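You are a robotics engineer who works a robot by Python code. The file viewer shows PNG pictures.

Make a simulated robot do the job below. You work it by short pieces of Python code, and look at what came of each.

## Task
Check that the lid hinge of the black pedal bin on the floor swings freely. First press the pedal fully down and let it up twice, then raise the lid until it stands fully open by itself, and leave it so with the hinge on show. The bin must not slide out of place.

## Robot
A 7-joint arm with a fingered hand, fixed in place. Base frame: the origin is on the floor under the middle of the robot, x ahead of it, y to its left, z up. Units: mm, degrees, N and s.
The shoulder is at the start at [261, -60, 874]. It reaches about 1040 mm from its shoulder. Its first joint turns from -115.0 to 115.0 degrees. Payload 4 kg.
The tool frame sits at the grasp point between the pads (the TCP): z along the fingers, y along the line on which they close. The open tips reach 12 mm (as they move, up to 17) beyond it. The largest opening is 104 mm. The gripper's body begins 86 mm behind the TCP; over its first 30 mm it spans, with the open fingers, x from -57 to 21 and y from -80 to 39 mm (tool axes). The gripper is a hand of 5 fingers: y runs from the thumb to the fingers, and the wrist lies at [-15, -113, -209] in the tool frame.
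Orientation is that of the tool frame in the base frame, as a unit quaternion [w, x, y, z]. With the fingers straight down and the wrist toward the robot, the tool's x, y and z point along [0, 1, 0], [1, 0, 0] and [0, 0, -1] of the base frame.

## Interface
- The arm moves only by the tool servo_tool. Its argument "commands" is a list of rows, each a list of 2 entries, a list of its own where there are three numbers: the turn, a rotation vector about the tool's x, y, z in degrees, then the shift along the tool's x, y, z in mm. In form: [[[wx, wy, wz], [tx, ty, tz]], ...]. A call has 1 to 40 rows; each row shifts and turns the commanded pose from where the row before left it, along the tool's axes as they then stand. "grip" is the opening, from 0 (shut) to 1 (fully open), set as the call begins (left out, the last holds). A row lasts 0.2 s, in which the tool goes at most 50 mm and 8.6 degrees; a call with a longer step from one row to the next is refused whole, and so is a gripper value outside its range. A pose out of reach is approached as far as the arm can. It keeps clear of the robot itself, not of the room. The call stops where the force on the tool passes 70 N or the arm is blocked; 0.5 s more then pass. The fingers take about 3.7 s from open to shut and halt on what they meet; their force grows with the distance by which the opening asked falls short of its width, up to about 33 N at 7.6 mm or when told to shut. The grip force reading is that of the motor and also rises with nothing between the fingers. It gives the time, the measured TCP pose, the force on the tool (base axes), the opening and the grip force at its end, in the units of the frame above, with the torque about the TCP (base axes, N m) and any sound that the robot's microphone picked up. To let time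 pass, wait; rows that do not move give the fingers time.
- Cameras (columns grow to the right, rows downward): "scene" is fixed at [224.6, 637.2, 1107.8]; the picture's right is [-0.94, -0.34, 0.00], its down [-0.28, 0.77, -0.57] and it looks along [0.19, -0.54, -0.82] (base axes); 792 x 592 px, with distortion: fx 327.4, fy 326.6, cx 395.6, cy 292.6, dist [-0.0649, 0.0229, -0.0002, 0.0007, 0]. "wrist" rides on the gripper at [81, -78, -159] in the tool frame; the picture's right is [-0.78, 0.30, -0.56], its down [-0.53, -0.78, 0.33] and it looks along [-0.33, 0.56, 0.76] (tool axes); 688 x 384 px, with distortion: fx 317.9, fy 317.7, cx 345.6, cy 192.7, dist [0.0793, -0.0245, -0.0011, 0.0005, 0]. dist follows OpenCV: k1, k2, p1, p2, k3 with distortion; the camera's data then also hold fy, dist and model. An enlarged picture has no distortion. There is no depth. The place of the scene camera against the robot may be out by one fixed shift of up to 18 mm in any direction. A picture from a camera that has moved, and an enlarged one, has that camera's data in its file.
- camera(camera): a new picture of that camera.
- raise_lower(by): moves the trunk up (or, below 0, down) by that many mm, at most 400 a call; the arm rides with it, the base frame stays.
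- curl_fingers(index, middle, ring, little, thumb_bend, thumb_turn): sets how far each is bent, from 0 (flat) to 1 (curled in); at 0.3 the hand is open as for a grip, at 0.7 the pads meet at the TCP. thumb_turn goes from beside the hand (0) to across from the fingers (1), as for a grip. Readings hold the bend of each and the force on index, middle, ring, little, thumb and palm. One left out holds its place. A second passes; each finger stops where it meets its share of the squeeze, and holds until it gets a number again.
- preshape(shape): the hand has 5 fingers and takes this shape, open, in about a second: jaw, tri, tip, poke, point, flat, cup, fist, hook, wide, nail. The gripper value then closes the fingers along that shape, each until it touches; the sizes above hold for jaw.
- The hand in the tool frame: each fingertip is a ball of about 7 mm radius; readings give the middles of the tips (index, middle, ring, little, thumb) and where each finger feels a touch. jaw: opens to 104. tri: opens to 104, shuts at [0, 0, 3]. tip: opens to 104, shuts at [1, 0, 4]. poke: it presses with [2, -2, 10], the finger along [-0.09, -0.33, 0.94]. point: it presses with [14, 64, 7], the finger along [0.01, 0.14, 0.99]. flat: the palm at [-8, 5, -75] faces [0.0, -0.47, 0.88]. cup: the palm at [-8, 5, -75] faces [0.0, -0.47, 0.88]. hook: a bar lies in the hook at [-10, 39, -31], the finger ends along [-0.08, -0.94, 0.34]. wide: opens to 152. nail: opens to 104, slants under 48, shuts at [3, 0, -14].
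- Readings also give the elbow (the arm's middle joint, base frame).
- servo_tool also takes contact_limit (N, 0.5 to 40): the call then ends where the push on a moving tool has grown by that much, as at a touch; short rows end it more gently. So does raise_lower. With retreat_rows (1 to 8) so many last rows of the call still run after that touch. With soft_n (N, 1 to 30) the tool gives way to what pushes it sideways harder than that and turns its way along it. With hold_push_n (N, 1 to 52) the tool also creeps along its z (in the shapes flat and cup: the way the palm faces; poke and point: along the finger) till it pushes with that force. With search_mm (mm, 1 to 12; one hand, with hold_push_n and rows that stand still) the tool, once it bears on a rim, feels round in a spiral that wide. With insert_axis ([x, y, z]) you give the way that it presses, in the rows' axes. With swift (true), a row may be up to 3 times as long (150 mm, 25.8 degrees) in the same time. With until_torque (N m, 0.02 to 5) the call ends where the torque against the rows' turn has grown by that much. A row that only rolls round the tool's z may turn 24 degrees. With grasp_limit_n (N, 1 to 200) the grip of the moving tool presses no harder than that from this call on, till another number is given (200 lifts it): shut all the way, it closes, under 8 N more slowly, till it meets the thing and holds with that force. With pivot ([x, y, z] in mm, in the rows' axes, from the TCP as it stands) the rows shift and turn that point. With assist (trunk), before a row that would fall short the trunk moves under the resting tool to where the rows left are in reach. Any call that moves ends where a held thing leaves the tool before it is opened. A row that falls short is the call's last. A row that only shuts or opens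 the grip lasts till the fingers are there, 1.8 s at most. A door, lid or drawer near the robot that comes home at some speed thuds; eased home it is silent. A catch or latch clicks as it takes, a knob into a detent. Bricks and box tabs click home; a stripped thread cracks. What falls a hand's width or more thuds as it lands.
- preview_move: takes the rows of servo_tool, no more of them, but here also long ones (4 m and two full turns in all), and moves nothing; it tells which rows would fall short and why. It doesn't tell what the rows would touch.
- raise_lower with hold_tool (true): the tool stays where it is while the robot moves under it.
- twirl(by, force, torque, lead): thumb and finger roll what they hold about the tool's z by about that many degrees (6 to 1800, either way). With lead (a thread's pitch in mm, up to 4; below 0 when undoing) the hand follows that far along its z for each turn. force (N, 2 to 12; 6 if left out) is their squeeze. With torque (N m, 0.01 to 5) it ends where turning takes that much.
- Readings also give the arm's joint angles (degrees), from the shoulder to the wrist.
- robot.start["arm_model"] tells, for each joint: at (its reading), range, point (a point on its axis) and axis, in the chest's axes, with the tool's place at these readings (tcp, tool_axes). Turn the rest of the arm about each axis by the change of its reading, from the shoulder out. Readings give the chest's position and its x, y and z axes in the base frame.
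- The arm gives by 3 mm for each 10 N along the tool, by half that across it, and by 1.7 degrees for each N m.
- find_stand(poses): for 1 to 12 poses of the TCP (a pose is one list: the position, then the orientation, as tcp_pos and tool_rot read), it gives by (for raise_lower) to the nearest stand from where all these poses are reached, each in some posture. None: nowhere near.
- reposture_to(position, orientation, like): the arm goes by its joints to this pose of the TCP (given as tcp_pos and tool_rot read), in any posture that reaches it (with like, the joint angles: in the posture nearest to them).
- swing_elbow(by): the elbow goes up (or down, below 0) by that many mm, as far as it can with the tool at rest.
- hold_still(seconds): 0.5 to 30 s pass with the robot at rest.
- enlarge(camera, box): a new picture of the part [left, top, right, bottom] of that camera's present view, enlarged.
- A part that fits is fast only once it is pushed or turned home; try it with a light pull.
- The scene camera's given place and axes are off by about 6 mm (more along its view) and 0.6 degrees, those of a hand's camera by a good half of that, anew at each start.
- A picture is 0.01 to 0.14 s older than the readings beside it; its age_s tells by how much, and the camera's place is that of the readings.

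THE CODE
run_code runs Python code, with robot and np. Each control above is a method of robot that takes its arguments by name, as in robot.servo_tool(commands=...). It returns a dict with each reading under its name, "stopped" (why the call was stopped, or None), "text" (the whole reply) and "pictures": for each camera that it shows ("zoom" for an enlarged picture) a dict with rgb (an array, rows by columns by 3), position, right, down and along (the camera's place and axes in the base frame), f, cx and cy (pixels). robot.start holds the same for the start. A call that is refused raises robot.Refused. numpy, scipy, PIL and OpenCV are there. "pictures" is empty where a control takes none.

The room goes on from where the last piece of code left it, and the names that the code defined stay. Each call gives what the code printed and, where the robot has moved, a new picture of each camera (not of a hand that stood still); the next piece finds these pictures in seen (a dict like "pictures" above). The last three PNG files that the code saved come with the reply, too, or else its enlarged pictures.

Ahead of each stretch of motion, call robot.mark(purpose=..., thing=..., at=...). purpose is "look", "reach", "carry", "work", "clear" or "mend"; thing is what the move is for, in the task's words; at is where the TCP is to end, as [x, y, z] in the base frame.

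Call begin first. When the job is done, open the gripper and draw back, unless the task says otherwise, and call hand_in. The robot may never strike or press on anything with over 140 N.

Request:
begin()

```text
The code runs in /workdir/runs/start0.
time: 0.0
tcp_pos: [245.7, 563.1, 752.9]
tool_rot: [0.0, 0.707, 0.707, -0.001]
wrist_force: [-0.4, -0.1, -0.4]
moment: [0.0, -0.02, 0.0]
opening: 103.5
gripper_force: 0.0
shape: jaw
bend: [0.3, 0.3, 0.3, 0.3, 0.3, 0.97]
finger forces: [0.0, 0.0, 0.0, 0.0, 0.0, 0.0]
fingertips: [[5.9, 58.7, 3.2], [-11.6, 59.4, 3.7], [-28.3, 59.5, -0.3], [-42.1, 57.4, -18.7], [-0.3, -58.4, 1.7]]
joint angles: [-74.0, 48.7, 44.6, 89.1, 114.0, -84.8, -41.3]
elbow: [328.3, 271.5, 1132.4]
trunk travel left (down, up): [-409.0, 501.0]
chest position: [260.5, 0.9, 873.5]
chest axes: [[1.0, -0.0002, -0.0007], [0.0002, 1.0, -0.0009], [0.0007, 0.0009, 1.0]]
at 0 s; pictures: scene, wrist
```

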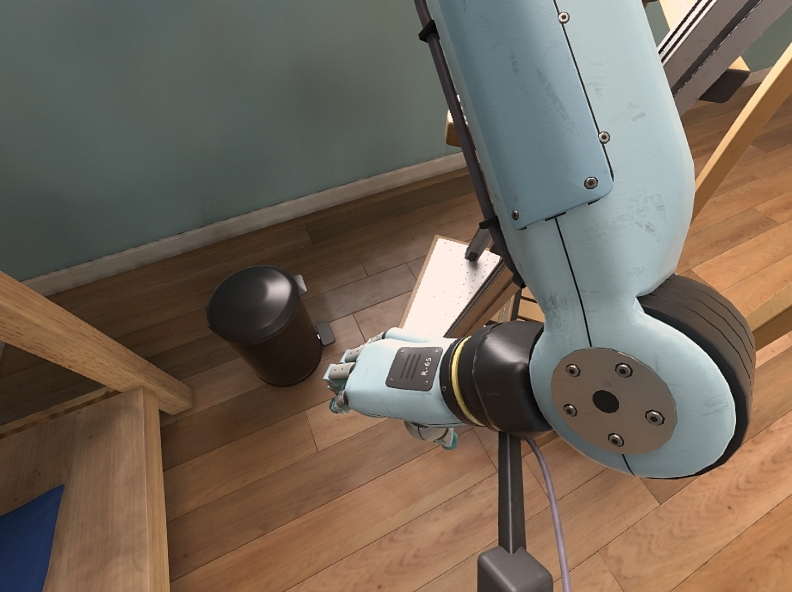

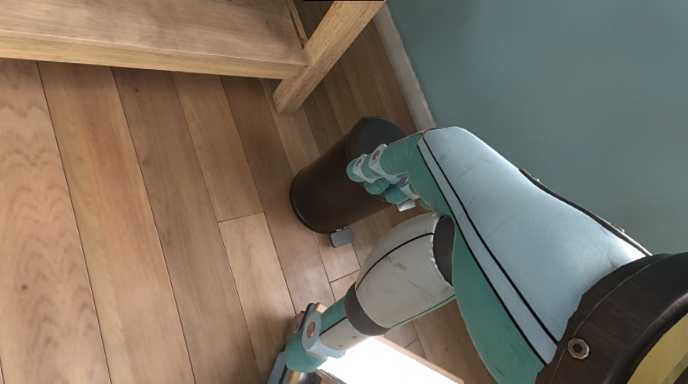

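```python
import json
print({k:v for k,v in robot.start.items() if k not in('pictures','text')})
for c,p in robot.start['pictures'].items():
    print(c,{k:v for k,v in p.items() if k!='rgb'})
z1=robot.enlarge(camera='scene',box=[190,250,370,400])
z2=robot.enlarge(camera='wrist',box=[270,100,450,260])
for z in (z1,z2):
    for c,p in z['pictures'].items():
        print(c,p['rgb'].shape,{k:v for k,v in p.items() if k!='rgb'})
```

```text
{'stopped': None, 'time': 0.0, 'tcp_pos': [245.7, 563.1, 752.9], 'tool_rot': [0.0, 0.707, 0.707, -0.001], 'wrist_force': [-0.4, -0.1, -0.4], 'moment': [0.0, -0.02, 0.0], 'opening': 103.5, 'gripper_force': 0.0, 'shape': 'jaw', 'bend': [0.3, 0.3, 0.3, 0.3, 0.3, 0.97], 'finger forces': [0.0, 0.0, 0.0, 0.0, 0.0, 0.0], 'fingertips': [[5.9, 58.7, 3.2], [-11.6, 59.4, 3.7], [-28.3, 59.5, -0.3], [-42.1, 57.4, -18.7], [-0.3, -58.4, 1.7]], 'joint angles': [-74.0, 48.7, 44.6, 89.1, 114.0, -84.8, -41.3], 'elbow': [328.3, 271.5, 1132.4], 'trunk travel left (down, up)': [-409.0, 501.0], 'chest position': [260.5, 0.9, 873.5], 'chest axes': [[1.0, -0.0002, -0.0007], [0.0002, 1.0, -0.0009], [0.0007, 0.0009, 1.0]], 'arm_model': {'at': [-74.02, 48.66, 44.65, 89.06, 113.98, -84.77, -41.29], 'range': [[-112.0, 112.0], [-18.0, 155.0], [-147.0, 147.0], [2.0, 147.0], [-164.0, 164.0], [-115.0, 115.0], [-172.0, 172.0]], 'point': [[-0.5, -60.7, -99.5], [-0.6, -60.8, 0.5], [25.6, 30.9, 84.6], [65.0, 270.8, 259.5], [8.3, 378.4, 223.5], [-130.4, 546.5, 89.7], [-88.2, 546.5, 33.9]], 'axis': [[0.0007, 0.0009, -1.0], [-0.9614, 0.2753, -0.0004], [0.2062, 0.7211, 0.6614], [-0.8121, -0.2509, 0.5268], [-0.5424, 0.6575, -0.523], [0.5266, 0.7511, 0.3982], [0.6025, 0.0007, -0.7981]], 'slides': [False, False, False, False, False, False, False], 'tcp': [-16.7, 561.7, -119.4], 'tool_axes':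 [[0.0, 1.0, 0.0008], [1.0, 0.0, 0.0008], [0.0008, 0.0008, -1.0]]}}
scene {'position': array([ 224.6,  637.2, 1107.8]), 'right': array([-0.9411, -0.3381,  0.    ]), 'down': array([-0.2778,  0.7732, -0.5702]), 'along': array([ 0.1928, -0.5366, -0.8215]), 'f': 327.4, 'cx': 395.6, 'cy': 292.6, 'fy': 326.6, 'dist': array([-0.0649,  0.0229, -0.0002,  0.0007,  0.    ]), 'model': 'radial', 'age_s': 0.048}
wrist {'position': array([168.2, 646.1, 910.9]), 'right': array([ 0.2971, -0.7755,  0.5571]), 'down': array([-0.7759, -0.5361, -0.3324]), 'along': array([ 0.5565, -0.3335, -0.761 ]), 'f': 317.9, 'cx': 345.6, 'cy': 192.7, 'fy': 317.7, 'dist': array([ 0.0793, -0.0245, -0.0011,  0.0005,  0.    ]), 'model': 'radial', 'age_s': 0.037}
zoom (588, 792, 3) {'position': array([ 224.6,  637.2, 1107.8]), 'right': array([-0.9411, -0.3381,  0.    ]), 'down': array([-0.2778,  0.7732, -0.5702]), 'along': array([ 0.1928, -0.5366, -0.8215]), 'f': 1244.0, 'cx': 847.1, 'cy': 166.0, 'age_s': 0.048}
zoom (382, 688, 3) {'position': array([168.2, 646.1, 910.9]), 'right': array([ 0.2971, -0.7755,  0.5571]), 'down': array([-0.7759, -0.5361, -0.3324]), 'along': array([ 0.5565, -0.3335, -0.761 ]), 'f': 763.4, 'cx': 310.0, 'cy': 220.9, 'age_s': 0.037}
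at 0 s; pictures: 002_zoom.png, 003_zoom.png
```

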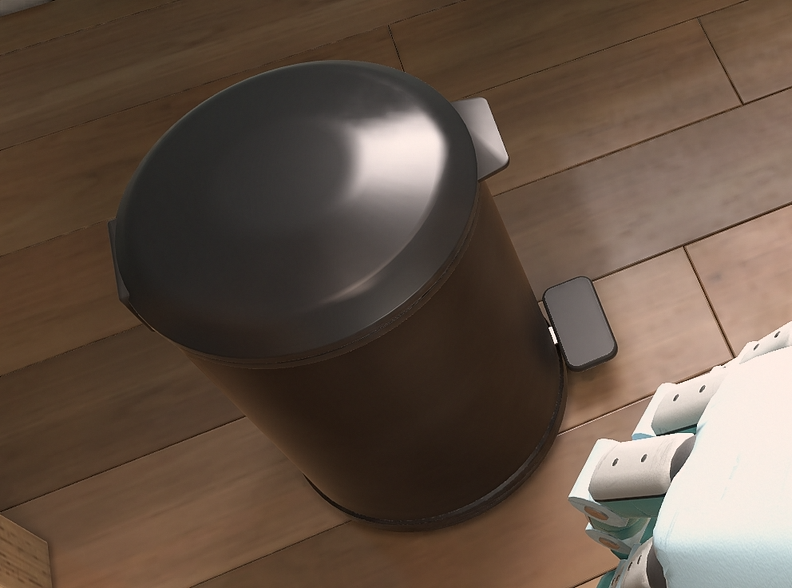

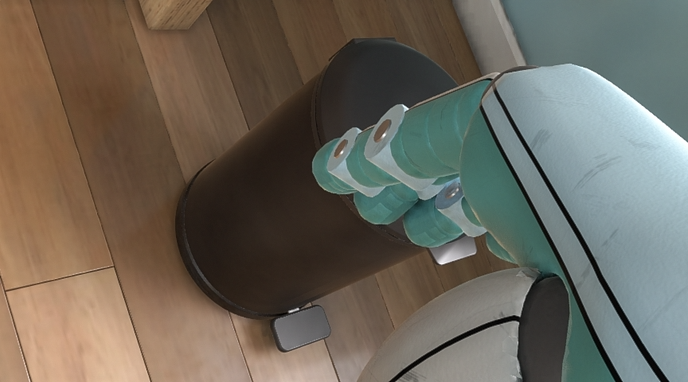

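```python
import cv2
from PIL import Image
from scipy.spatial.transform import Rotation as Rot
np.set_printoptions(precision=2,suppress=True)
def ray(p,u,v):
    fx=p['f'];fy=p.get('fy',fx)
    if 'dist' in p and p['dist'] is not None:
        K=np.array([[fx,0,p['cx']],[0,fy,p['cy']],[0,0,1]])
        x,y=cv2.undistortPoints(np.array([[[u,v]]],float),K,np.array(p['dist']))[0,0]
    else:
        x=(u-p['cx'])/fx;y=(v-p['cy'])/fy
    d=np.array(p['along'])+x*np.array(p['right'])+y*np.array(p['down'])
    return np.array(p['position'],float),d/np.linalg.norm(d)
def onz(p,u,v,z):
    o,d=ray(p,u,v);return o+d*(z-o[2])/d[2]
def proj(p,P):
    P=np.atleast_2d(np.array(P,float))-p['position']
    c=np.stack([P@p['right'],P@p['down'],P@p['along']],1)
    fx=p['f'];fy=p.get('fy',fx)
    K=np.array([[fx,0,p['cx']],[0,fy,p['cy']],[0,0,1]])
    d=np.array(p['dist']) if 'dist' in p else np.zeros(5)
    return cv2.projectPoints(c,np.zeros(3),np.zeros(3),K,d)[0][:,0]
def tri(obs):
    A=np.zeros((3,3));b=np.zeros(3);rs=[]
    for p,u,v in obs:
        o,d=ray(p,u,v);M=np.eye(3)-np.outer(d,d);A+=M;b+=M@o;rs.append((o,M))
    X=np.linalg.solve(A,b)
    return X,[round(float(np.linalg.norm(M@(X-o))),1) for o,M in rs]
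def zoom(cam,box):
    return robot.enlarge(camera=cam,box=box)['pictures']['zoom']
Z1=z1['pictures']['zoom'];Z2=z2['pictures']['zoom']
Za=zoom('scene',[250,262,382,361])
Zb=zoom('wrist',[315,188,430,252])
Zc=zoom('scene',[380,200,560,380])
for p in (Za,Zb,Zc): print({k:v for k,v in p.items() if k in('f','cx','cy')})
```

```text
{'f': 1908.8, 'cx': 866.9, 'cy': 181.1}
{'f': 1902.4, 'cx': 184.4, 'cy': 28.0}
{'f': 1046.5, 'cx': 153.3, 'cy': 302.2}
at 0 s; pictures: 004_zoom.png, 005_zoom.png, 006_zoom.png
```

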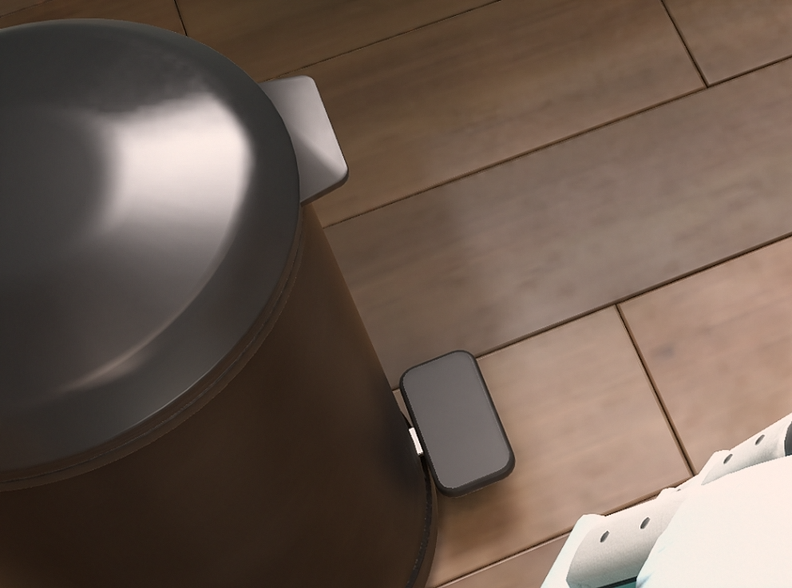

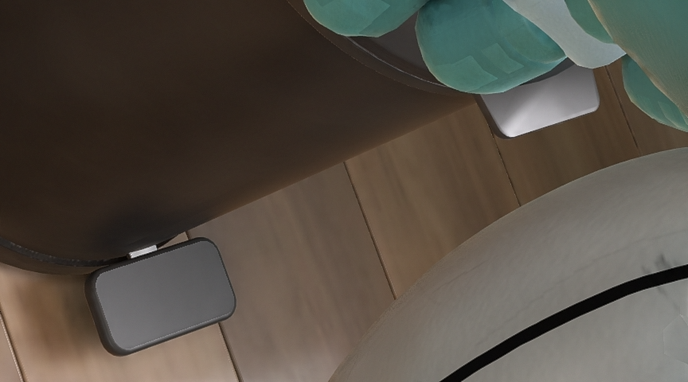

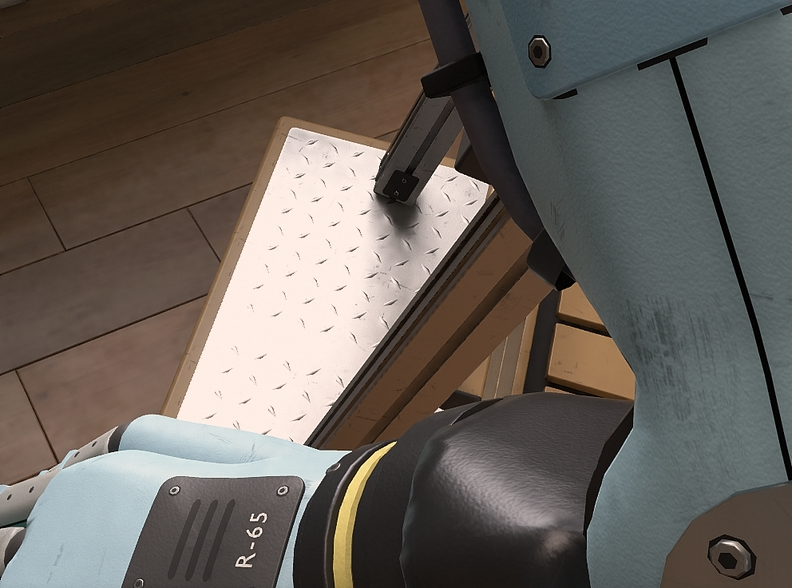

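```python
print('pedal c',tri([(Za,457,421),(Zb,163,294)]))
print('tab corners',tri([(Za,349,177),(Zb,508,139)]),tri([(Za,311,75),(Zb,600,107)]))
print('hinge',tri([(Z1,120,297),(Z2,352,40)]))
for z in (0,20,40): print('pedal',z,onz(Za,457,421,z),onz(Zb,163,294,z))
for z in (250,280,300,320): print('tab',z,onz(Za,349,177,z),onz(Zb,508,139,z),onz(Za,311,75,z),onz(Zb,600,107,z))
S=robot.start['pictures']['scene'];W=robot.start['pictures']['wrist']
print('floor ref',onz(S,316,450,0),onz(W,218,221,0),onz(S,306,413,0),onz(W,264,212,0))
print('base rim scene',[onz(Z1,u,v,0) for u,v in [(330,508),(400,531),(460,525),(520,490),(560,430)]])
print('base rim wrist',[onz(Z2,u,v,0) for u,v in [(183,195),(176,230),(190,275),(225,308),(255,319)]])
print('robot base',[onz(Zc,u,v,z) for z in (50,100) for u,v in [(283,117),(160,415),(480,160)]])
print('wall',[onz(S,u,v,0) for u,v in [(40,296),(250,232),(460,168)]])
print('table leg',[onz(S,u,v,0) for u,v in [(193,405),(175,414)]],[onz(W,u,v,0) for u,v in [(278,112),(296,111)]])
```

```text
pedal c (array([701.3 , 159.33, -68.89]), [5.8, 5.8])
tab corners (array([669.03, 199.22, 298.04]), [3.1, 3.1]) (array([724.69, 144.34, 292.1 ]), [4.4, 4.4])
hinge (array([885.56, 404.3 , 292.5 ]), [5.4, 5.4])
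pedal 0 [671.09 182.23   0.  ] [665.96 198.64   0.  ]
pedal 20 [663.03 190.44  20.  ] [655.03 208.46  20.  ]
pedal 40 [654.97 198.66  40.  ] [644.1  218.29  40.  ]
tab 250 [693.87 170.25 250.  ] [709.7  167.32 250.  ] [748.44 114.67 250.  ] [764.42 114.65 250.  ]
tab 280 [677.45 186.58 280.  ] [685.12 189.06 280.  ] [730.12 132.94 280.  ] [737.36 138.77 280.  ]
tab 300 [666.51 197.46 300.  ] [668.73 203.54 300.  ] [717.91 145.13 300.  ] [719.32 154.85 300.  ]
tab 320 [655.57 208.35 320.  ] [652.35 218.03 320.  ] [705.69 157.31 320.  ] [701.27 170.94 320.  ]
floor ref [515.94 563.5    0.  ] [501.6  580.26   0.  ] [599.58 472.55   0.  ] [595.96 480.53   0.  ]
base rim scene [array([799.44, 429.41,   0.  ]), array([728.23, 426.33,   0.  ]), array([680.14, 403.23,   0.  ]), array([644.76, 355.89,   0.  ]), array([637.2 , 291.07,   0.  ])]
base rim wrist [array([744.97, 444.65,   0.  ]), array([690.93, 430.96,   0.  ]), array([643.23, 385.41,   0.  ]), array([628.32, 319.9 ,   0.  ]), array([638.18, 272.05,   0.  ])]
robot base [array([ 408.57, -412.89,   50.  ]), array([412.49,  91.6 ,  50.  ]), array([ 134.68, -425.14,   50.  ]), array([ 399.88, -363.25,  100.  ]), array([403.61, 117.39, 100.  ]), array([ 138.93, -374.92,  100.  ])]
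wall [array([1915.27,  446.96,    0.  ]), array([1264.03, -184.19,    0.  ]), array([  432.51, -1023.88,     0.  ])]
table leg [array([976.15, 586.53,   0.  ]), array([1014.6 ,  633.47,    0.  ])] [array([958.02, 605.98,   0.  ]), array([1014.58,  554.68,    0.  ])]
at 0 s; pictures: none, as the robot has not moved
```

```python
Zd=zoom('scene',[195,255,327,354])
Ze=zoom('scene',[220,300,352,399])
def bright(p,name,g=0.55,s=1,crop=None):
    im=(255*(p['rgb']/255.)**g).astype(np.uint8)
    if crop: im=im[crop[1]:crop[3],crop[0]:crop[2]]
    im=cv2.resize(im,None,fx=s,fy=s,interpolation=cv2.INTER_CUBIC)
    Image.fromarray(im).save(name)
bright(Zd,'d.png');bright(Ze,'e.png')
Zf=zoom('wrist',[240,270,445,384]);bright(Zf,'f.png',0.8)
```

```text
at 0 s; pictures: d.png, e.png, f.png
```

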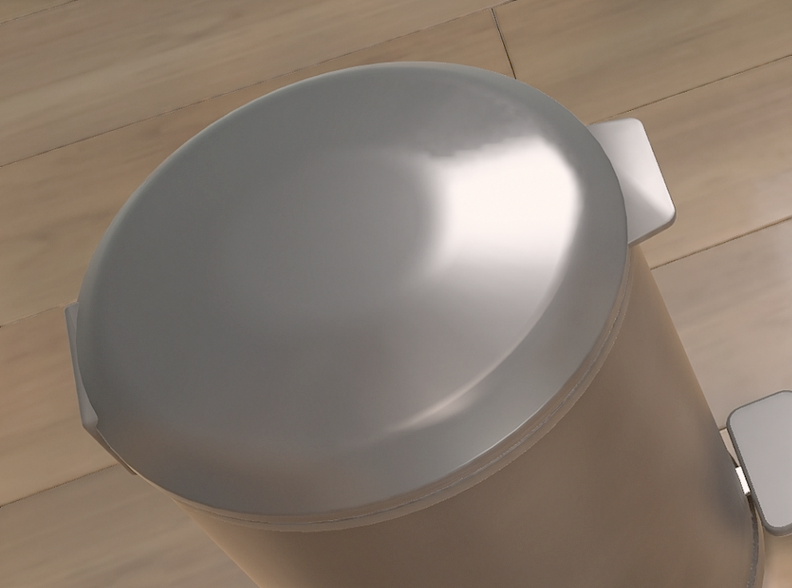

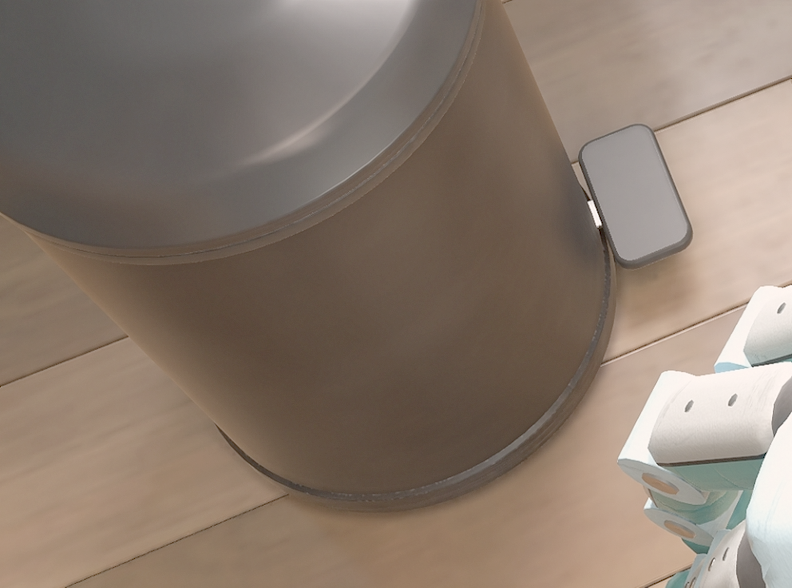

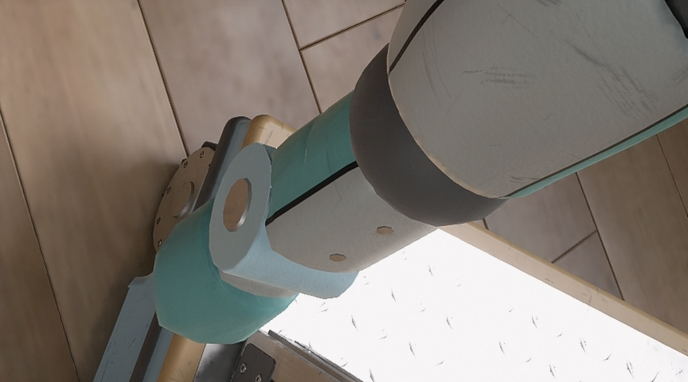

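```python
def fitc(P):
    P=np.array(P)[:,:2];A=np.c_[2*P,np.ones(len(P))];s=np.linalg.lstsq(A,(P**2).sum(1),rcond=None)[0]
    r=np.sqrt(s[2]+s[0]**2+s[1]**2);return s[:2],round(r,1),round(np.abs(np.linalg.norm(P-s[:2],axis=1)-r).max(),1)
base=[(320,507),(380,512),(440,501),(500,476),(550,438),(590,388),(611,330),(616,285)]
print('base scene',fitc([onz(Ze,u,v,0) for u,v in base]))
bt=[(217,427),(250,465),(300,492),(360,501),(420,495),(480,471),(540,426),(585,367),(608,310),(611,260)]
for z in (10,15,20):print('base top',z,fitc([onz(Ze,u,v,z) for u,v in bt]))
print('base wrist',fitc([onz(Z2,u,v,0) for u,v in [(183,195),(176,230),(190,275),(225,308),(255,319)]]))
lid=[(77,330),(100,245),(160,167),(250,103),(330,72),(410,62),(500,74),(580,118),(620,185),(627,250),(600,328),(540,410),(460,469),(380,502),(280,516),(190,502),(120,460)]
for z in (300,320,340,360):print('lid',z,fitc([onz(Zd,u,v,z) for u,v in lid]))
for z in (330,345):
    print('tab',[onz(Zd,u,v,z) for u,v in [(590,124),(638,115),(678,215),(630,241)]])
    print('hinge',[onz(Zd,u,v,z) for u,v in [(66,307),(84,427)]])
print('pedal',[onz(Za,u,v,35) for u,v in [(396,372),(468,345),(519,467),(443,497)]])
print('pedal w',[onz(Zb,u,v,35) for u,v in [(211,232),(241,311),(111,355),(84,272)]])
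print('robot base',tri([(Zc,283,117),(W,463,383)]),[ (onz(Zf,262,114,z),onz(Zf,686,335,z)) for z in (50,100,150,200)])
```

```text
base scene (array([764.7 , 305.39]), np.float64(127.0), np.float64(1.0))
base top 10 (array([770.01, 301.87]), np.float64(128.5), np.float64(0.9))
base top 15 (array([767.53, 303.39]), np.float64(127.9), np.float64(0.9))
base top 20 (array([765.04, 304.92]), np.float64(127.3), np.float64(0.9))
base wrist (array([747.96, 324.09]), np.float64(120.9), np.float64(1.1))
lid 300 (array([805.06, 281.44]), np.float64(137.3), np.float64(2.2))
lid 320 (array([790.69, 290.25]), np.float64(133.9), np.float64(2.2))
lid 340 (array([776.31, 299.06]), np.float64(130.5), np.float64(2.1))
lid 360 (array([761.94, 307.87]), np.float64(127.1), np.float64(2.1))
tab [array([721.14, 175.75, 330.  ]), array([700.62, 162.09, 330.  ]), array([650.3 , 211.57, 330.  ]), array([665.12, 233.65, 330.  ])]
hinge [array([903.44, 360.42, 330.  ]), array([852.25, 412.1 , 330.  ])]
tab [array([711.57, 184.65, 345.  ]), array([691.44, 171.25, 345.  ]), array([642.09, 219.78, 345.  ]), array([656.63, 241.44, 345.  ])]
hinge [array([890.35, 365.76, 345.  ]), array([840.15, 416.44, 345.  ])]
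pedal [array([709.62, 178.22,  35.  ]), array([675.21, 144.77,  35.  ]), array([606.35, 212.33,  35.  ]), array([641.39, 246.49,  35.  ])]
pedal w [array([698.34, 199.93,  35.  ]), array([664.6 , 164.69,  35.  ]), array([597.65, 233.28,  35.  ]), array([632.21, 266.17,  35.  ])]
robot base (array([ 413.03, -429.08,   32.57]), [1.7, 1.7]) [(array([416.44, 225.56,  50.  ]), array([ 417.92, -319.15,   50.  ])), (array([402.03, 249.98, 100.  ]), array([ 403.41, -263.09,  100.  ])), (array([387.61, 274.41, 150.  ]), array([ 388.91, -207.03,  150.  ])), (array([373.19, 298.83, 200.  ]), array([ 374.41, -150.97,  200.  ]))]
at 0 s; pictures: none, as the robot has not moved
```

```python
C=np.array([756.,322,0]);yaw=np.radians(45.3)
up=np.array([0,0,1.])
def axes():
    return np.array([np.cos(yaw),np.sin(yaw),0]),np.array([-np.sin(yaw),np.cos(yaw),0])
def B(r,z,s=0):
    a,l=axes();return C-a*r+l*s+up*z
def toB(P):
    a,l=axes();d=np.array(P)-C;return np.array([-d@a,d[2],d@l])
def RT(th,dy=0):
    a,l=axes();t=np.radians(th)
    R=np.stack([l,a*np.cos(t)+up*np.sin(t),-up*np.cos(t)+a*np.sin(t)],1)
    return Rot.from_euler('z',dy,degrees=True).as_matrix()@R
def q_of(R):
    x,y,z,w=Rot.from_matrix(R).as_quat();return [float(w),float(x),float(y),float(z)]
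def R_of(q): return Rot.from_quat([q[1],q[2],q[3],q[0]]).as_matrix()
TIP=np.array([14,63,0.])
def pose(tip,R): return np.array(tip)-R@TIP,R
def rows_between(p0,R0,way):
    rows=[];p,R=np.array(p0,float),R0
    for p1,R1 in way:
        rows.append([list(map(float,Rot.from_matrix(R.T@R1).as_rotvec(degrees=True))),list(map(float,R.T@(p1-p)))]);p,R=p1,R1
    return rows
def line(p0,R0,p1,R1,step=40,rs=7,n=None):
    w=Rot.from_matrix(R0.T@R1).as_rotvec()
    n=n or max(1,int(np.ceil(max(np.linalg.norm(p1-p0)/step,np.degrees(np.linalg.norm(w))/rs))))
    return [(p0+(p1-p0)*k/n,R0@Rot.from_rotvec(w*k/n).as_matrix()) for k in range(1,n+1)]
AM=robot.start['arm_model']
def fk(q):
    Rr=np.eye(3);t=np.zeros(3);pts=[]
    for i in range(7):
        p=np.array(AM['point'][i]);ax=np.array(AM['axis'][i]);ax=ax/np.linalg.norm(ax)
        pts.append(Rr@p+t)
        Ri=Rot.from_rotvec(ax*np.radians(q[i]-AM['at'][i])).as_matrix()
        t=t+Rr@(p-Ri@p);Rr=Rr@Ri
    return Rr@np.array(AM['tcp'])+t,Rr@np.array(AM['tool_axes']).T,pts
P=[pose(B(158,10),RT(0)),pose(B(158,80),RT(0)),pose(B(137,335),RT(55)),pose(B(60,540),RT(50)),pose(B(-170,615),RT(45))]
print(robot.find_stand(poses=[list(map(float,p))+q_of(R) for p,R in P])['text'])
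p0=np.array(robot.start['tcp_pos']);R0=R_of(robot.start['tool_rot'])
way=[pose(B(220,450),RT(0)),P[1],P[0],P[1],pose(B(190,320),RT(55)),P[2],P[3],P[4]]
print(robot.preview_move(commands=rows_between(p0,R0,way))['text'])
for p,R in way: print(p,p+R@np.array([-15,-113,-209]))
```

```text
by: -100.0
would fall short: row 1, 2, 3, 4, 5, 6 (row 1: joint 4 at its end (1 is at the shoulder); short by 243.0 mm and 18.0 degrees; another posture of the arm reaches the last pose; with assist the robot looks for a place from which the rows are in reach)
fingertips at the last pose, as now bent (base frame): [[880.0, 436.0, 611.0], [893.0, 425.0, 611.0], [903.0, 411.0, 613.0], [903.0, 390.0, 625.0], [825.0, 372.0, 528.0]]
[566.89 111.   450.  ] [498.07  20.12 659.  ]
[610.5  155.07  80.  ] [541.68  64.19 289.  ]
[610.5  155.07  10.  ] [541.68  64.19 219.  ]
[610.5  155.07  80.  ] [541.68  64.19 289.  ]
[606.89 151.42 268.39] [451.54 -26.9  295.71]
[644.17 189.09 283.39] [488.82  10.78 310.71]
[695.26 240.72 491.74] [542.22  64.74 539.52]
[854.19 401.32 570.45] [704.7  228.93 638.33]
at 0 s; pictures: scene, wrist
```

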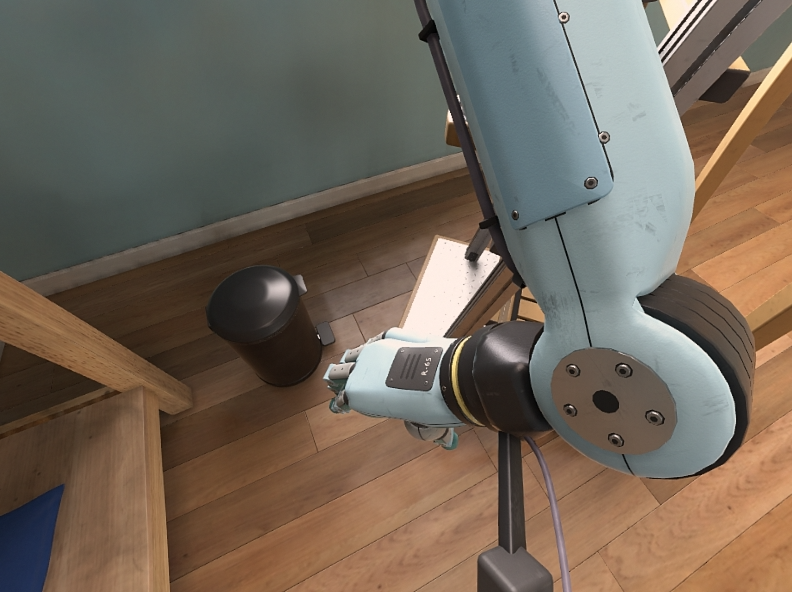

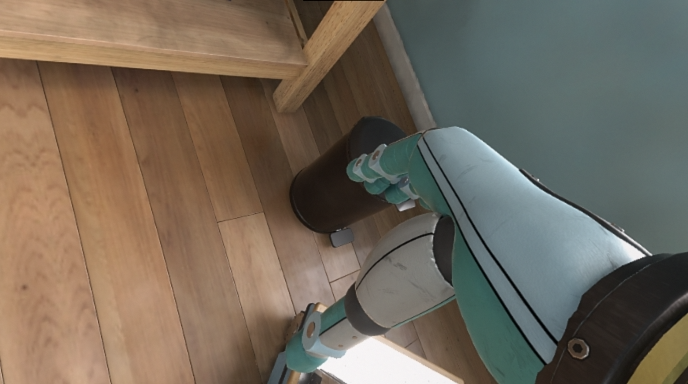

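```python
rng=np.array(AM['range'])
def ik(q,p,R,chest,it=60):
    q=np.array(q,float)
    for _ in range(it):
        pp,RR,pts=fk(q)
        e=np.r_[(p-chest-pp)/300,Rot.from_matrix(R@RR.T).as_rotvec()]
        if np.linalg.norm(e)<1e-4:break
        J=np.zeros((6,7))
        for i in range(7):
            d=q.copy();d[i]+=.05;p2,R2,_=fk(d)
            J[:,i]=np.r_[(p2-pp)/300,Rot.from_matrix(R2@RR.T).as_rotvec()]/np.radians(.05)
        dq=np.degrees(J.T@np.linalg.solve(J@J.T+1e-4*np.eye(6),e))
        dq*=min(1,10/np.abs(dq).max())
        q=np.clip(q+dq,rng[:,0],rng[:,1])
    return q,np.linalg.norm(e),pts[3]+chest
def simulate(q,p,R,way,chest):
    for p1,R1 in way:
        for pp,RR in line(p,R,p1,R1,step=50,rs=8):
            q,e,el=ik(q,pp,RR,chest,20)
        p,R=p1,R1
        print(p1.round(),q.round(),round(e,3),el.round())
for by in (0,-100,-200):
  for th in (45,):
    print(by,th)
    ch=np.array([260.5,.9,873.5+by])
    way=[pose(B(170,470+by*.3,170),RT(0,-10)),pose(B(200,250),RT(0)),P[1],P[0],P[1],pose(B(190,300),RT(th)),pose(B(137,330),RT(th)),pose(B(60,540),RT(th)),pose(B(-170,615),RT(th))]
    simulate(AM['at'],p0+up*by,R0,way,ch)
    if by==0: print(robot.preview_move(commands=rows_between(p0,R0,way))['text'])
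```

```text
0 45
[472. 273. 470.] [-44.  64.  18. 141.  25. -65.  -8.] 0.0 [ 540.  224. 1025.]
[581. 125. 250.] [-26.  94.  -4. 116. -16. -67.  -6.] 0.0 [638. 124. 804.]
[611. 155.  80.] [-27. 115.  -2.  81. -15. -53.  -3.] 0.0 [590. 105. 662.]
[611. 155.  10.] [-26. 125.  -2.  63. -17. -46.  -1.] 0.0 [550.  82. 597.]
[611. 155.  80.] [-27. 115.  -2.  81. -15. -53.  -3.] 0.0 [590. 105. 662.]
[601. 145. 255.] [ -20.  115.   -5.   99.  -26. -115.  -10.] 0.0 [605.  62. 657.]
[638. 183. 285.] [ -21.  109.   -3.  101.  -25. -110.  -10.] 0.0 [622.  81. 700.]
[692. 238. 495.] [ -24.   78.    0.  126.  -22. -104.   -9.] 0.0 [648. 109. 924.]
[854. 401. 570.] [-29.  68.   5.  99. -15. -69.  -2.] 0.0 [616. 139. 995.]
would fall short: row 3, 4, 5 (row 3: the arm would meet the robot's body; short by 11.0 mm and 0.0 degrees; another posture of the arm reaches the last pose; with assist the robot looks for a place from which the rows are in reach)
fingertips at the last pose, as now bent (base frame): [[880.0, 436.0, 611.0], [893.0, 425.0, 611.0], [903.0, 411.0, 614.0], [903.0, 390.0, 625.0], [826.0, 372.0, 528.0]]
-100 45
[472. 273. 440.] [-39.  53.  25. 146.  31. -60. -14.] 0.0 [ 530.  180. 1000.]
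[581. 125. 250.] [-19.  81.   1. 130. -16. -65. -16.] 0.0 [662.  76. 804.]
[611. 155.  80.] [-20. 101.   3. 101. -16. -57. -14.] 0.0 [643.  83. 653.]
[611. 155.  10.] [-20. 110.   3.  87. -17. -53. -12.] 0.0 [619.  74. 589.]
[611. 155.  80.] [-20. 101.   3. 101. -16. -57. -14.] 0.0 [643.  83. 653.]
[601. 145. 255.] [ -11.  103.   -1.  117.  -38. -115.  -23.] 0.001 [656.  18. 638.]
[638. 183. 285.] [ -12.   97.    3.  118.  -35. -109.  -21.] 0.0 [666.  31. 686.]
[692. 238. 495.] [-13.  64.  10. 136. -26. -96. -17.] 0.0 [646.  35. 926.]
[854. 401. 570.] [-20.  57.  17. 106. -15. -61.  -9.] 0.0 [610.  79. 973.]
-200 45
[472. 273. 410.] [-34.  41.  32. 147.  40. -53. -20.] 0.101 [499. 124. 974.]
[581. 125. 250.] [ -9.  67.  10. 141. -13. -59. -25.] 0.0 [659.   9. 807.]
[611. 155.  80.] [-12.  89.   9. 116. -14. -57. -25.] 0.0 [674.  34. 642.]
[611. 155.  10.] [-12.  98.   9. 106. -15. -55. -24.] 0.0 [664.  33. 576.]
[611. 155.  80.] [-12.  89.   9. 116. -14. -57. -25.] 0.0 [674.  33. 642.]
[601. 145. 255.] [  -1.   92.    5.  132.  -46. -110.  -34.] 0.0 [682. -48. 622.]
[638. 183. 285.] [  -3.   85.   10.  132.  -40. -104.  -31.] 0.0 [685. -34. 673.]
[692. 238. 495.] [ -1.  49.  24. 144. -24. -84. -21.] 0.0 [605. -36. 922.]
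[854. 401. 570.] [-11.  48.  29. 109. -13. -51. -15.] 0.0 [587.  23. 933.]
at 0 s; pictures: scene, wrist
```

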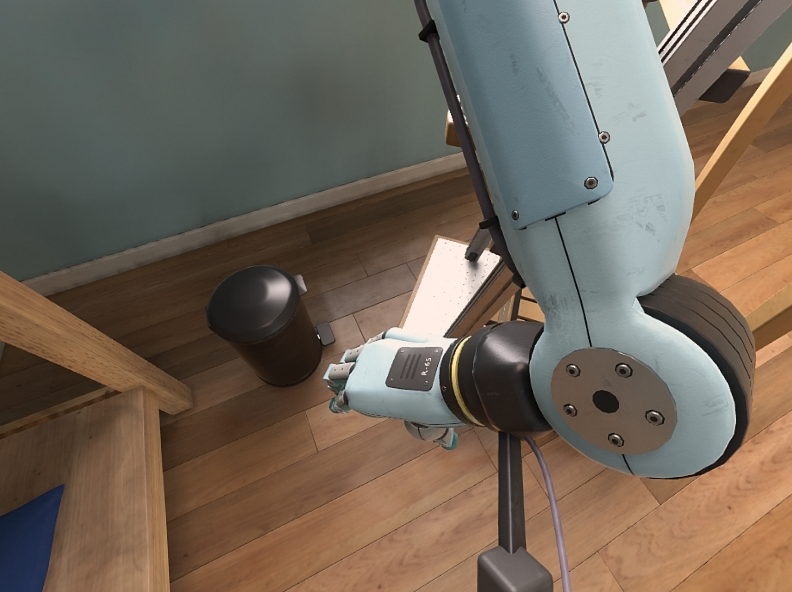

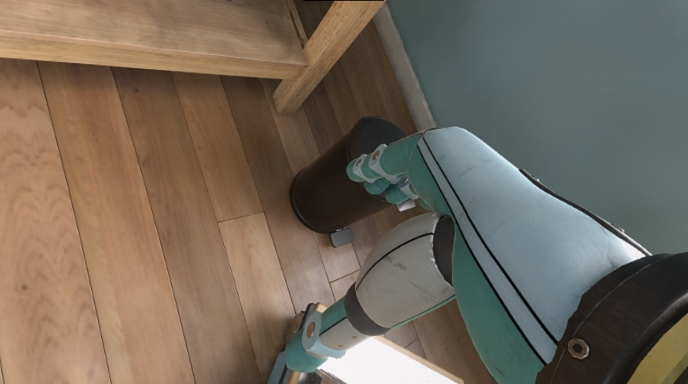

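```python
def bez(ps,R0,R1,step=42,rs=7,n=None):
    ps=[np.array(p,float) for p in ps];t=np.linspace(0,1,400)[:,None];Q=[p*np.ones_like(t) for p in ps]
    while len(Q)>1:Q=[(1-t)*Q[i]+t*Q[i+1] for i in range(len(Q)-1)]
    Q=Q[0];L=np.r_[0,np.cumsum(np.linalg.norm(np.diff(Q,axis=0),axis=1))]
    w=Rot.from_matrix(R0.T@R1).as_rotvec()
    m=n or int(np.ceil(max(L[-1]/step,np.degrees(np.linalg.norm(w))/rs)))+2
    v=np.ones(m)
    if m>=4: v[[0,-1]]=.33;v[[1,-2]]=.7
    s=np.cumsum(v)/v.sum()
    return [(np.array([np.interp(k*L[-1],L,Q[:,i]) for i in range(3)]),R0@Rot.from_rotvec(w*k).as_matrix()) for k in s]
pe,Re=pose(B(200,290),RT(0))
way=bez([p0,[480,380,530],pe],R0,Re)
rows=rows_between(p0,R0,way)
print(len(rows),robot.preview_move(commands=rows)['text'])
for p,R in way: print(toB(p+R@TIP).round(),np.linalg.norm(p+R@np.array([-15,-113,-209])-[261,-60,874]).round())
```

```text
20 every row is in reach
fingertips at the last pose, as now bent (base frame): [[618.0, 171.0, 288.0], [631.0, 159.0, 287.0], [643.0, 147.0, 291.0], [652.0, 135.0, 310.0], [540.0, 83.0, 288.0]]
[132. 745. 488.] 617.0
[128. 728. 467.] 595.0
[125. 703. 438.] 564.0
[122. 679. 409.] 534.0
[120. 654. 380.] 506.0
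[119. 629. 351.] 479.0
[119. 604. 322.] 455.0
[120. 578. 294.] 434.0
[122. 553. 266.] 415.0
[125. 527. 238.] 401.0
[130. 501. 211.] 390.0
[135. 475. 183.] 384.0
[141. 449. 156.] 382.0
[148. 423. 130.] 385.0
[157. 396. 103.] 392.0
[166. 370.  77.] 404.0
[176. 344.  51.] 419.0
[187. 317.  26.] 438.0
[196. 299.   8.] 454.0
[200. 290.  -0.] 461.0
at 0 s; pictures: scene, wrist
```

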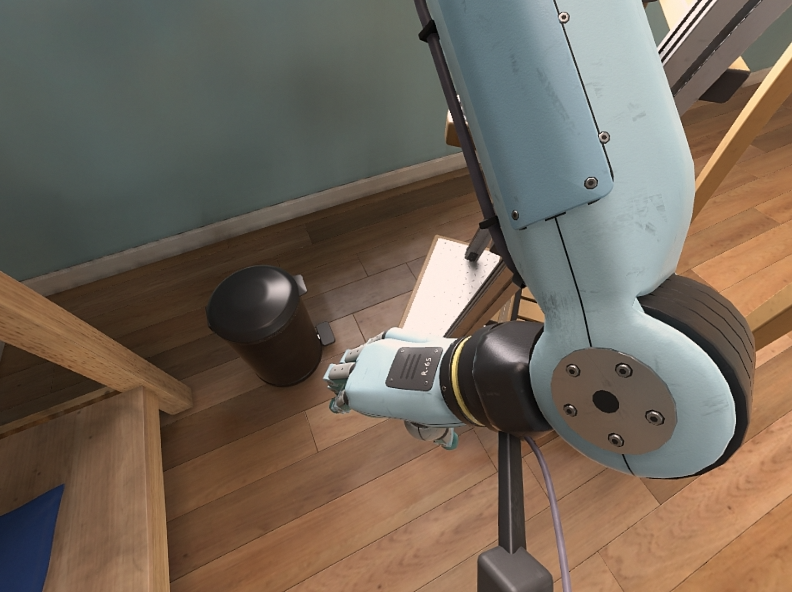

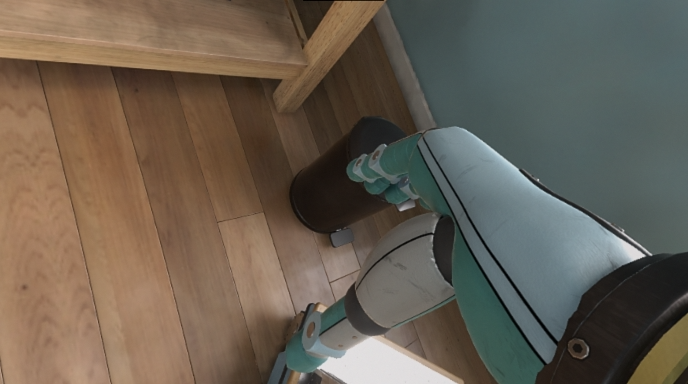

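```python
pe,Re=pose(B(205,290),RT(0))
way=bez([p0,[465,300,520],pe],R0,Re)
print([toB(p+R@TIP).round() for p,R in way[-7:]])
t=robot.preview_move(commands=rows_between(p0,R0,way))['text'];print(t[:200])
def cur(r): return np.array(r['tcp_pos']),R_of(r['tool_rot'])
if t.startswith('every row'):
    robot.mark(purpose='reach',thing='pedal of the black pedal bin',at=list(map(float,pe)))
    r=robot.preshape(shape='point');print(r['text'])
    r=robot.servo_tool(commands=rows_between(*cur(r),way));print(r['text'])
```

```text
[array([175., 432., 125.]), array([181., 405., 100.]), array([186., 377.,  74.]), array([192., 349.,  49.]), array([198., 320.,  25.]), array([203., 300.,   8.]), array([205., 290.,  -0.])]
every row is in reach
fingertips at the last pose, as now bent (base frame): [[614.0, 167.0, 288.0], [627.0, 156.0, 287.0], [639.0, 144.0, 291.0], [649.0, 132.0, 310.0], [537.0, 79.0, 289.0]]
time: 1.6
tcp_pos: [245.2, 563.5, 752.9]
tool_rot: [0.0, 0.707, 0.707, -0.002]
wrist_force: [-1.2, 0.2, -0.4]
moment: [-0.02, 0.0, 0.05]
opening: 0.0
gripper_force: 0.1
shape: point
bend: [0.24, 0.98, 0.98, 0.97, 0.89, 0.56]
finger forces: [0.0, 0.1, 0.1, 0.1, 0.1, 0.1]
fingertips: [[15.4, 69.1, -2.7], [-9.1, -7.8, -54.4], [-25.2, -9.7, -58.9], [-38.1, -10.1, -61.7], [17.0, 41.5, -26.8]]
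joint angles: [-74.1, 48.7, 44.7, 88.9, 114.0, -84.9, -41.4]
elbow: [327.2, 273.8, 1131.0]
trunk travel left (down, up): [-409.0, 501.0]
chest position: [260.5, 0.9, 873.5]
chest axes: [[1.0, 0.0, -0.0007], [0.0, 1.0, -0.0009], [0.0007, 0.0009, 1.0]]
time: 6.8
tcp_pos: [578.7, 122.6, 291.0]
tool_rot: [0.001, 0.379, 0.925, 0.0]
wrist_force: [0.3, 0.0, -0.2]
moment: [0.01, 0.0, -0.01]
opening: 96.2
gripper_force: 0.0
shape: point
bend: [0.29, 1.0, 1.0, 1.0, 0.98, 0.87]
finger forces: [0.0, 0.1, 0.0, 0.0, 0.0, 0.1]
fingertips: [[13.7, 62.8, 0.2], [-8.6, -7.2, -56.0], [-23.8, -9.8, -61.5], [-36.5, -9.0, -65.6], [17.0, 30.9, -27.1]]
joint angles: [-26.6, 89.1, -4.6, 122.4, -16.1, -68.6, -6.5]
elbow: [641.7, 126.9, 838.5]
joints allow a turn about the tool's z of: [290.0, -320.0]
trunk travel left (down, up): [-409.0, 501.0]
chest position: [262.9, 0.8, 874.0]
chest axes: [[1.0, -0.0001, -0.0011], [0.0001, 1.0, -0.0002], [0.0011, 0.0002, 1.0]]
at 7 s; pictures: scene, wrist
```

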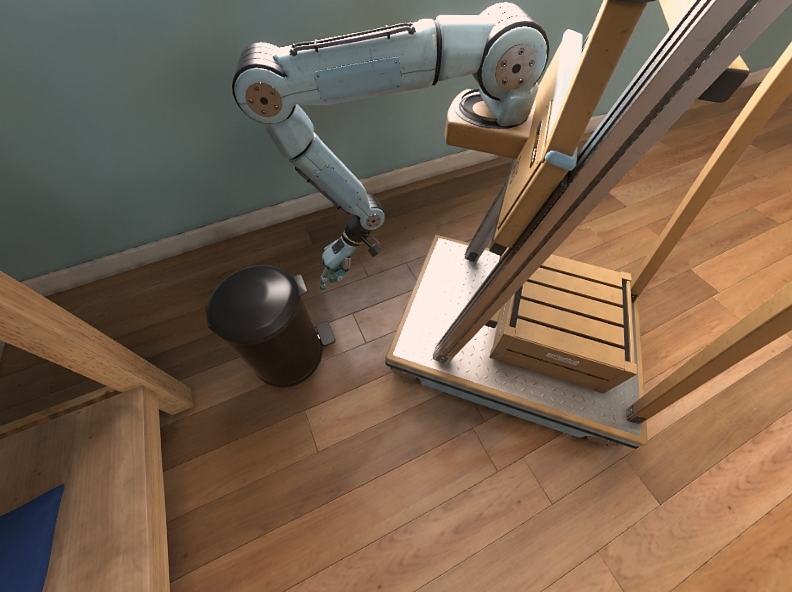

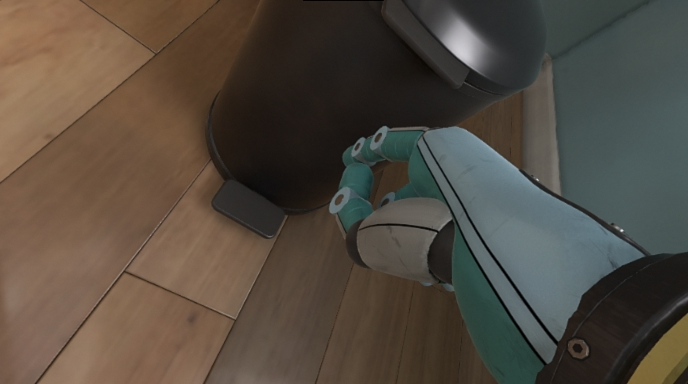

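```python
W1=seen['wrist'];S1=seen['scene']
Zg=zoom('wrist',[340,0,560,123]);bright(Zg,'g.png')
Zh=zoom('wrist',[110,80,415,250]);bright(Zh,'h.png')
Zi=zoom('scene',[270,225,402,324]);bright(Zi,'i.png',.8)
print(W1['position'])
p,R=cur(r)
print(proj(Zi,[p+R@np.array(f) for f in r['fingertips']]),proj(Zh,[p+R@np.array(f) for f in r['fingertips']]))
```

```text
[465.6 122.6 449.3]
[[344.25 405.42]
 [442.14 261.24]
 [435.08 231.81]
 [423.89 209.94]
 [396.82 357.54]] [[541.74 182.48]
 [686.95 379.42]
 [756.77 420.75]
 [814.48 442.34]
 [558.21 222.17]]
at 7 s; pictures: g.png, h.png, i.png
```

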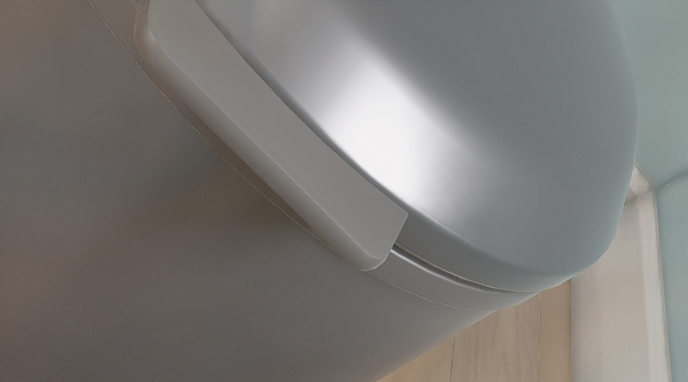

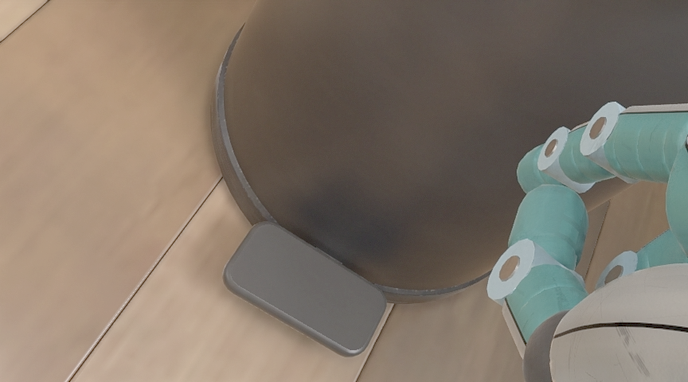

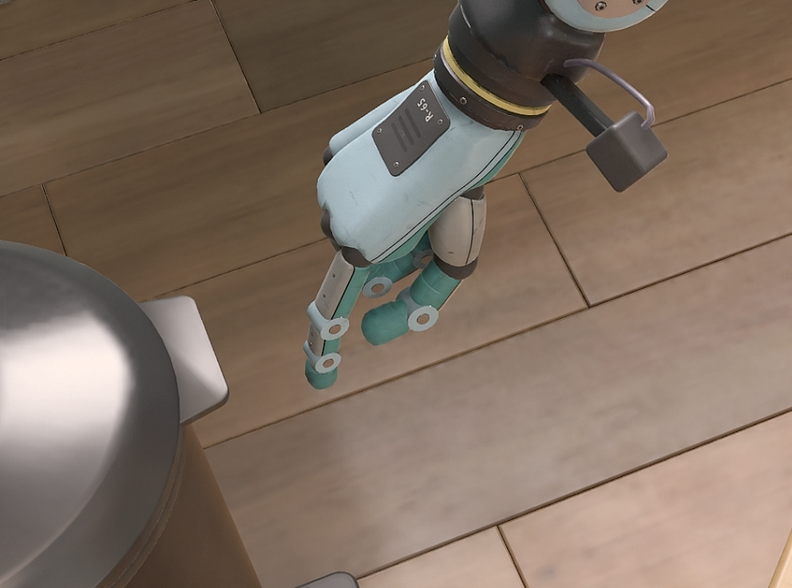

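```python
tipw=p+R@np.array(r['fingertips'][0])
o,d=ray(Zi,321,377);sh=(tipw-o)-d*((tipw-o)@d);print('shift',sh)
def fix(P): 
    Q=dict(P);Q['position']=P['position']+sh;return Q
print('floor pts',[(onz(W1,*a,0),onz(fix(S1),*b,0)) for a,b in [((125,272),(353,314)),]])
for a in [(125,272),(236,319),(156,53)]: print(onz(W1,*a,0))
print(onz(fix(Za),617,304,0),onz(fix(Za),694,475,0),onz(fix(S1),306,412,0),onz(W,264,212,0))
bw=[(216,110),(217,150),(229,190),(248,220),(400,303),(440,299),(480,285)]
print('base',fitc([onz(Zh,u,v,0) for u,v in bw]),fitc([onz(fix(Ze),u,v,0) for u,v in base]))
print('pedal',tri([(Zh,305,286),(fix(Za),457,420)]),tri([(Zh,305,286),(Zb,163,294)]))
for z in (35,45):print(z,[toB(onz(Zh,u,v,z)) for u,v in [(260,217),(391,294),(355,357),(219,277),(305,286)]])
print('tab corner',tri([(Zg,378,262),(fix(Za),311,75)]),tri([(Zg,146,25),(fix(Za),349,174)]),tri([(Zg,408,212),(fix(Za),260,83)]))
for z in (350,356,362):print(z,[toB(onz(Zg,u,v,z)) for u,v in [(378,262),(146,25),(408,212),(260,150),(248,168)]],fitc([onz(fix(Zd),u,v,z) for u,v in lid]))
```

```text
shift [-14.34   6.04 -10.66]
floor pts [(array([495.15, 182.45,   0.  ]), array([589.93,  78.93,   0.  ]))]
[495.15 182.45   0.  ]
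[594.29  86.31   0.  ]
[590.19 480.71   0.  ]
[591.38  77.48   0.  ] [494.14 176.39   0.  ] [583.17 477.29   0.  ] [595.96 480.53   0.  ]
base (array([745.84, 321.11]), np.float64(124.4), np.float64(1.8)) (array([745.16, 314.63]), np.float64(125.8), np.float64(1.0))
pedal (array([629.74, 214.86,  55.29]), [0.7, 0.7]) (array([638.97, 219.09,  41.33]), [3.9, 3.9])
35 [array([132.59,  35.  ,  55.96]), array([130.13,  35.  , -37.71]), array([179.55,  35.  , -35.07]), array([178.57,  35.  ,  56.27]), array([156.24,  35.  ,  12.24])]
45 [array([137.74,  45.  ,  56.2 ]), array([135.34,  45.  , -35.2 ]), array([183.57,  45.  , -32.63]), array([182.61,  45.  ,  56.51]), array([160.82,  45.  ,  13.54])]
tab corner (array([660.71, 193.97, 357.52]), [1.3, 1.3]) (array([614.45, 240.1 , 358.22]), [0.9, 0.9]) (array([681.4 , 207.09, 358.08]), [1.3, 1.3])
350 [array([144.5 , 350.  , -27.59]), array([142.14, 350.  ,  41.78]), array([117.45, 350.  , -34.13]), array([145.78, 350.  ,   8.9 ]), array([154.37, 350.  ,  10.28])] (array([747.13, 314.2 ]), np.float64(127.0), np.float64(2.1))
356 [array([156.67, 356.  , -21.92]), array([154.46, 356.  ,  43.25]), array([131.26, 356.  , -28.07]), array([157.88, 356.  ,  12.36]), array([165.95, 356.  ,  13.66])] (array([742.82, 316.84]), np.float64(126.0), np.float64(2.1))
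362 [array([168.85, 362.  , -16.26]), array([166.78, 362.  ,  44.72]), array([145.07, 362.  , -22.01]), array([169.97, 362.  ,  15.82]), array([177.52, 362.  ,  17.03])] (array([738.51, 319.49]), np.float64(124.9), np.float64(2.0))
at 7 s; pictures: none, as the robot has not moved
```

```python
C=np.array([745.,319,0]);yaw=np.radians(44.0)
print(toB(tipw))
robot.mark(purpose='reach',thing='pedal of the black pedal bin',at=list(map(float,p-up*130)))
r=robot.raise_lower(by=-130);print(r['text'])
```

```text
[193.62 290.82 -10.48]
time: 8.9
tcp_pos: [579.0, 122.1, 161.3]
tool_rot: [0.001, 0.379, 0.925, 0.0]
wrist_force: [-0.1, -0.3, -0.5]
moment: [-0.02, -0.02, 0.02]
opening: 96.2
gripper_force: 0.0
shape: point
bend: [0.29, 1.0, 1.0, 1.0, 0.98, 0.87]
finger forces: [0.0, 0.0, 0.0, 0.1, 0.1, 0.0]
fingertips: [[13.7, 62.8, 0.2], [-8.6, -7.2, -56.0], [-23.8, -9.8, -61.5], [-36.5, -9.0, -65.6], [17.0, 30.9, -27.1]]
joint angles: [-19.3, 90.2, 1.8, 124.7, -14.8, -69.6, -17.2]
elbow: [682.0, 81.7, 702.4]
trunk travel left (down, up): [-279.0, 631.0]
chest position: [286.7, -0.7, 743.9]
chest axes: [[1.0, 0.0, -0.0013], [0.0, 1.0, -0.0001], [0.0013, 0.0001, 1.0]]
at 9 s; pictures: scene, wrist
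```

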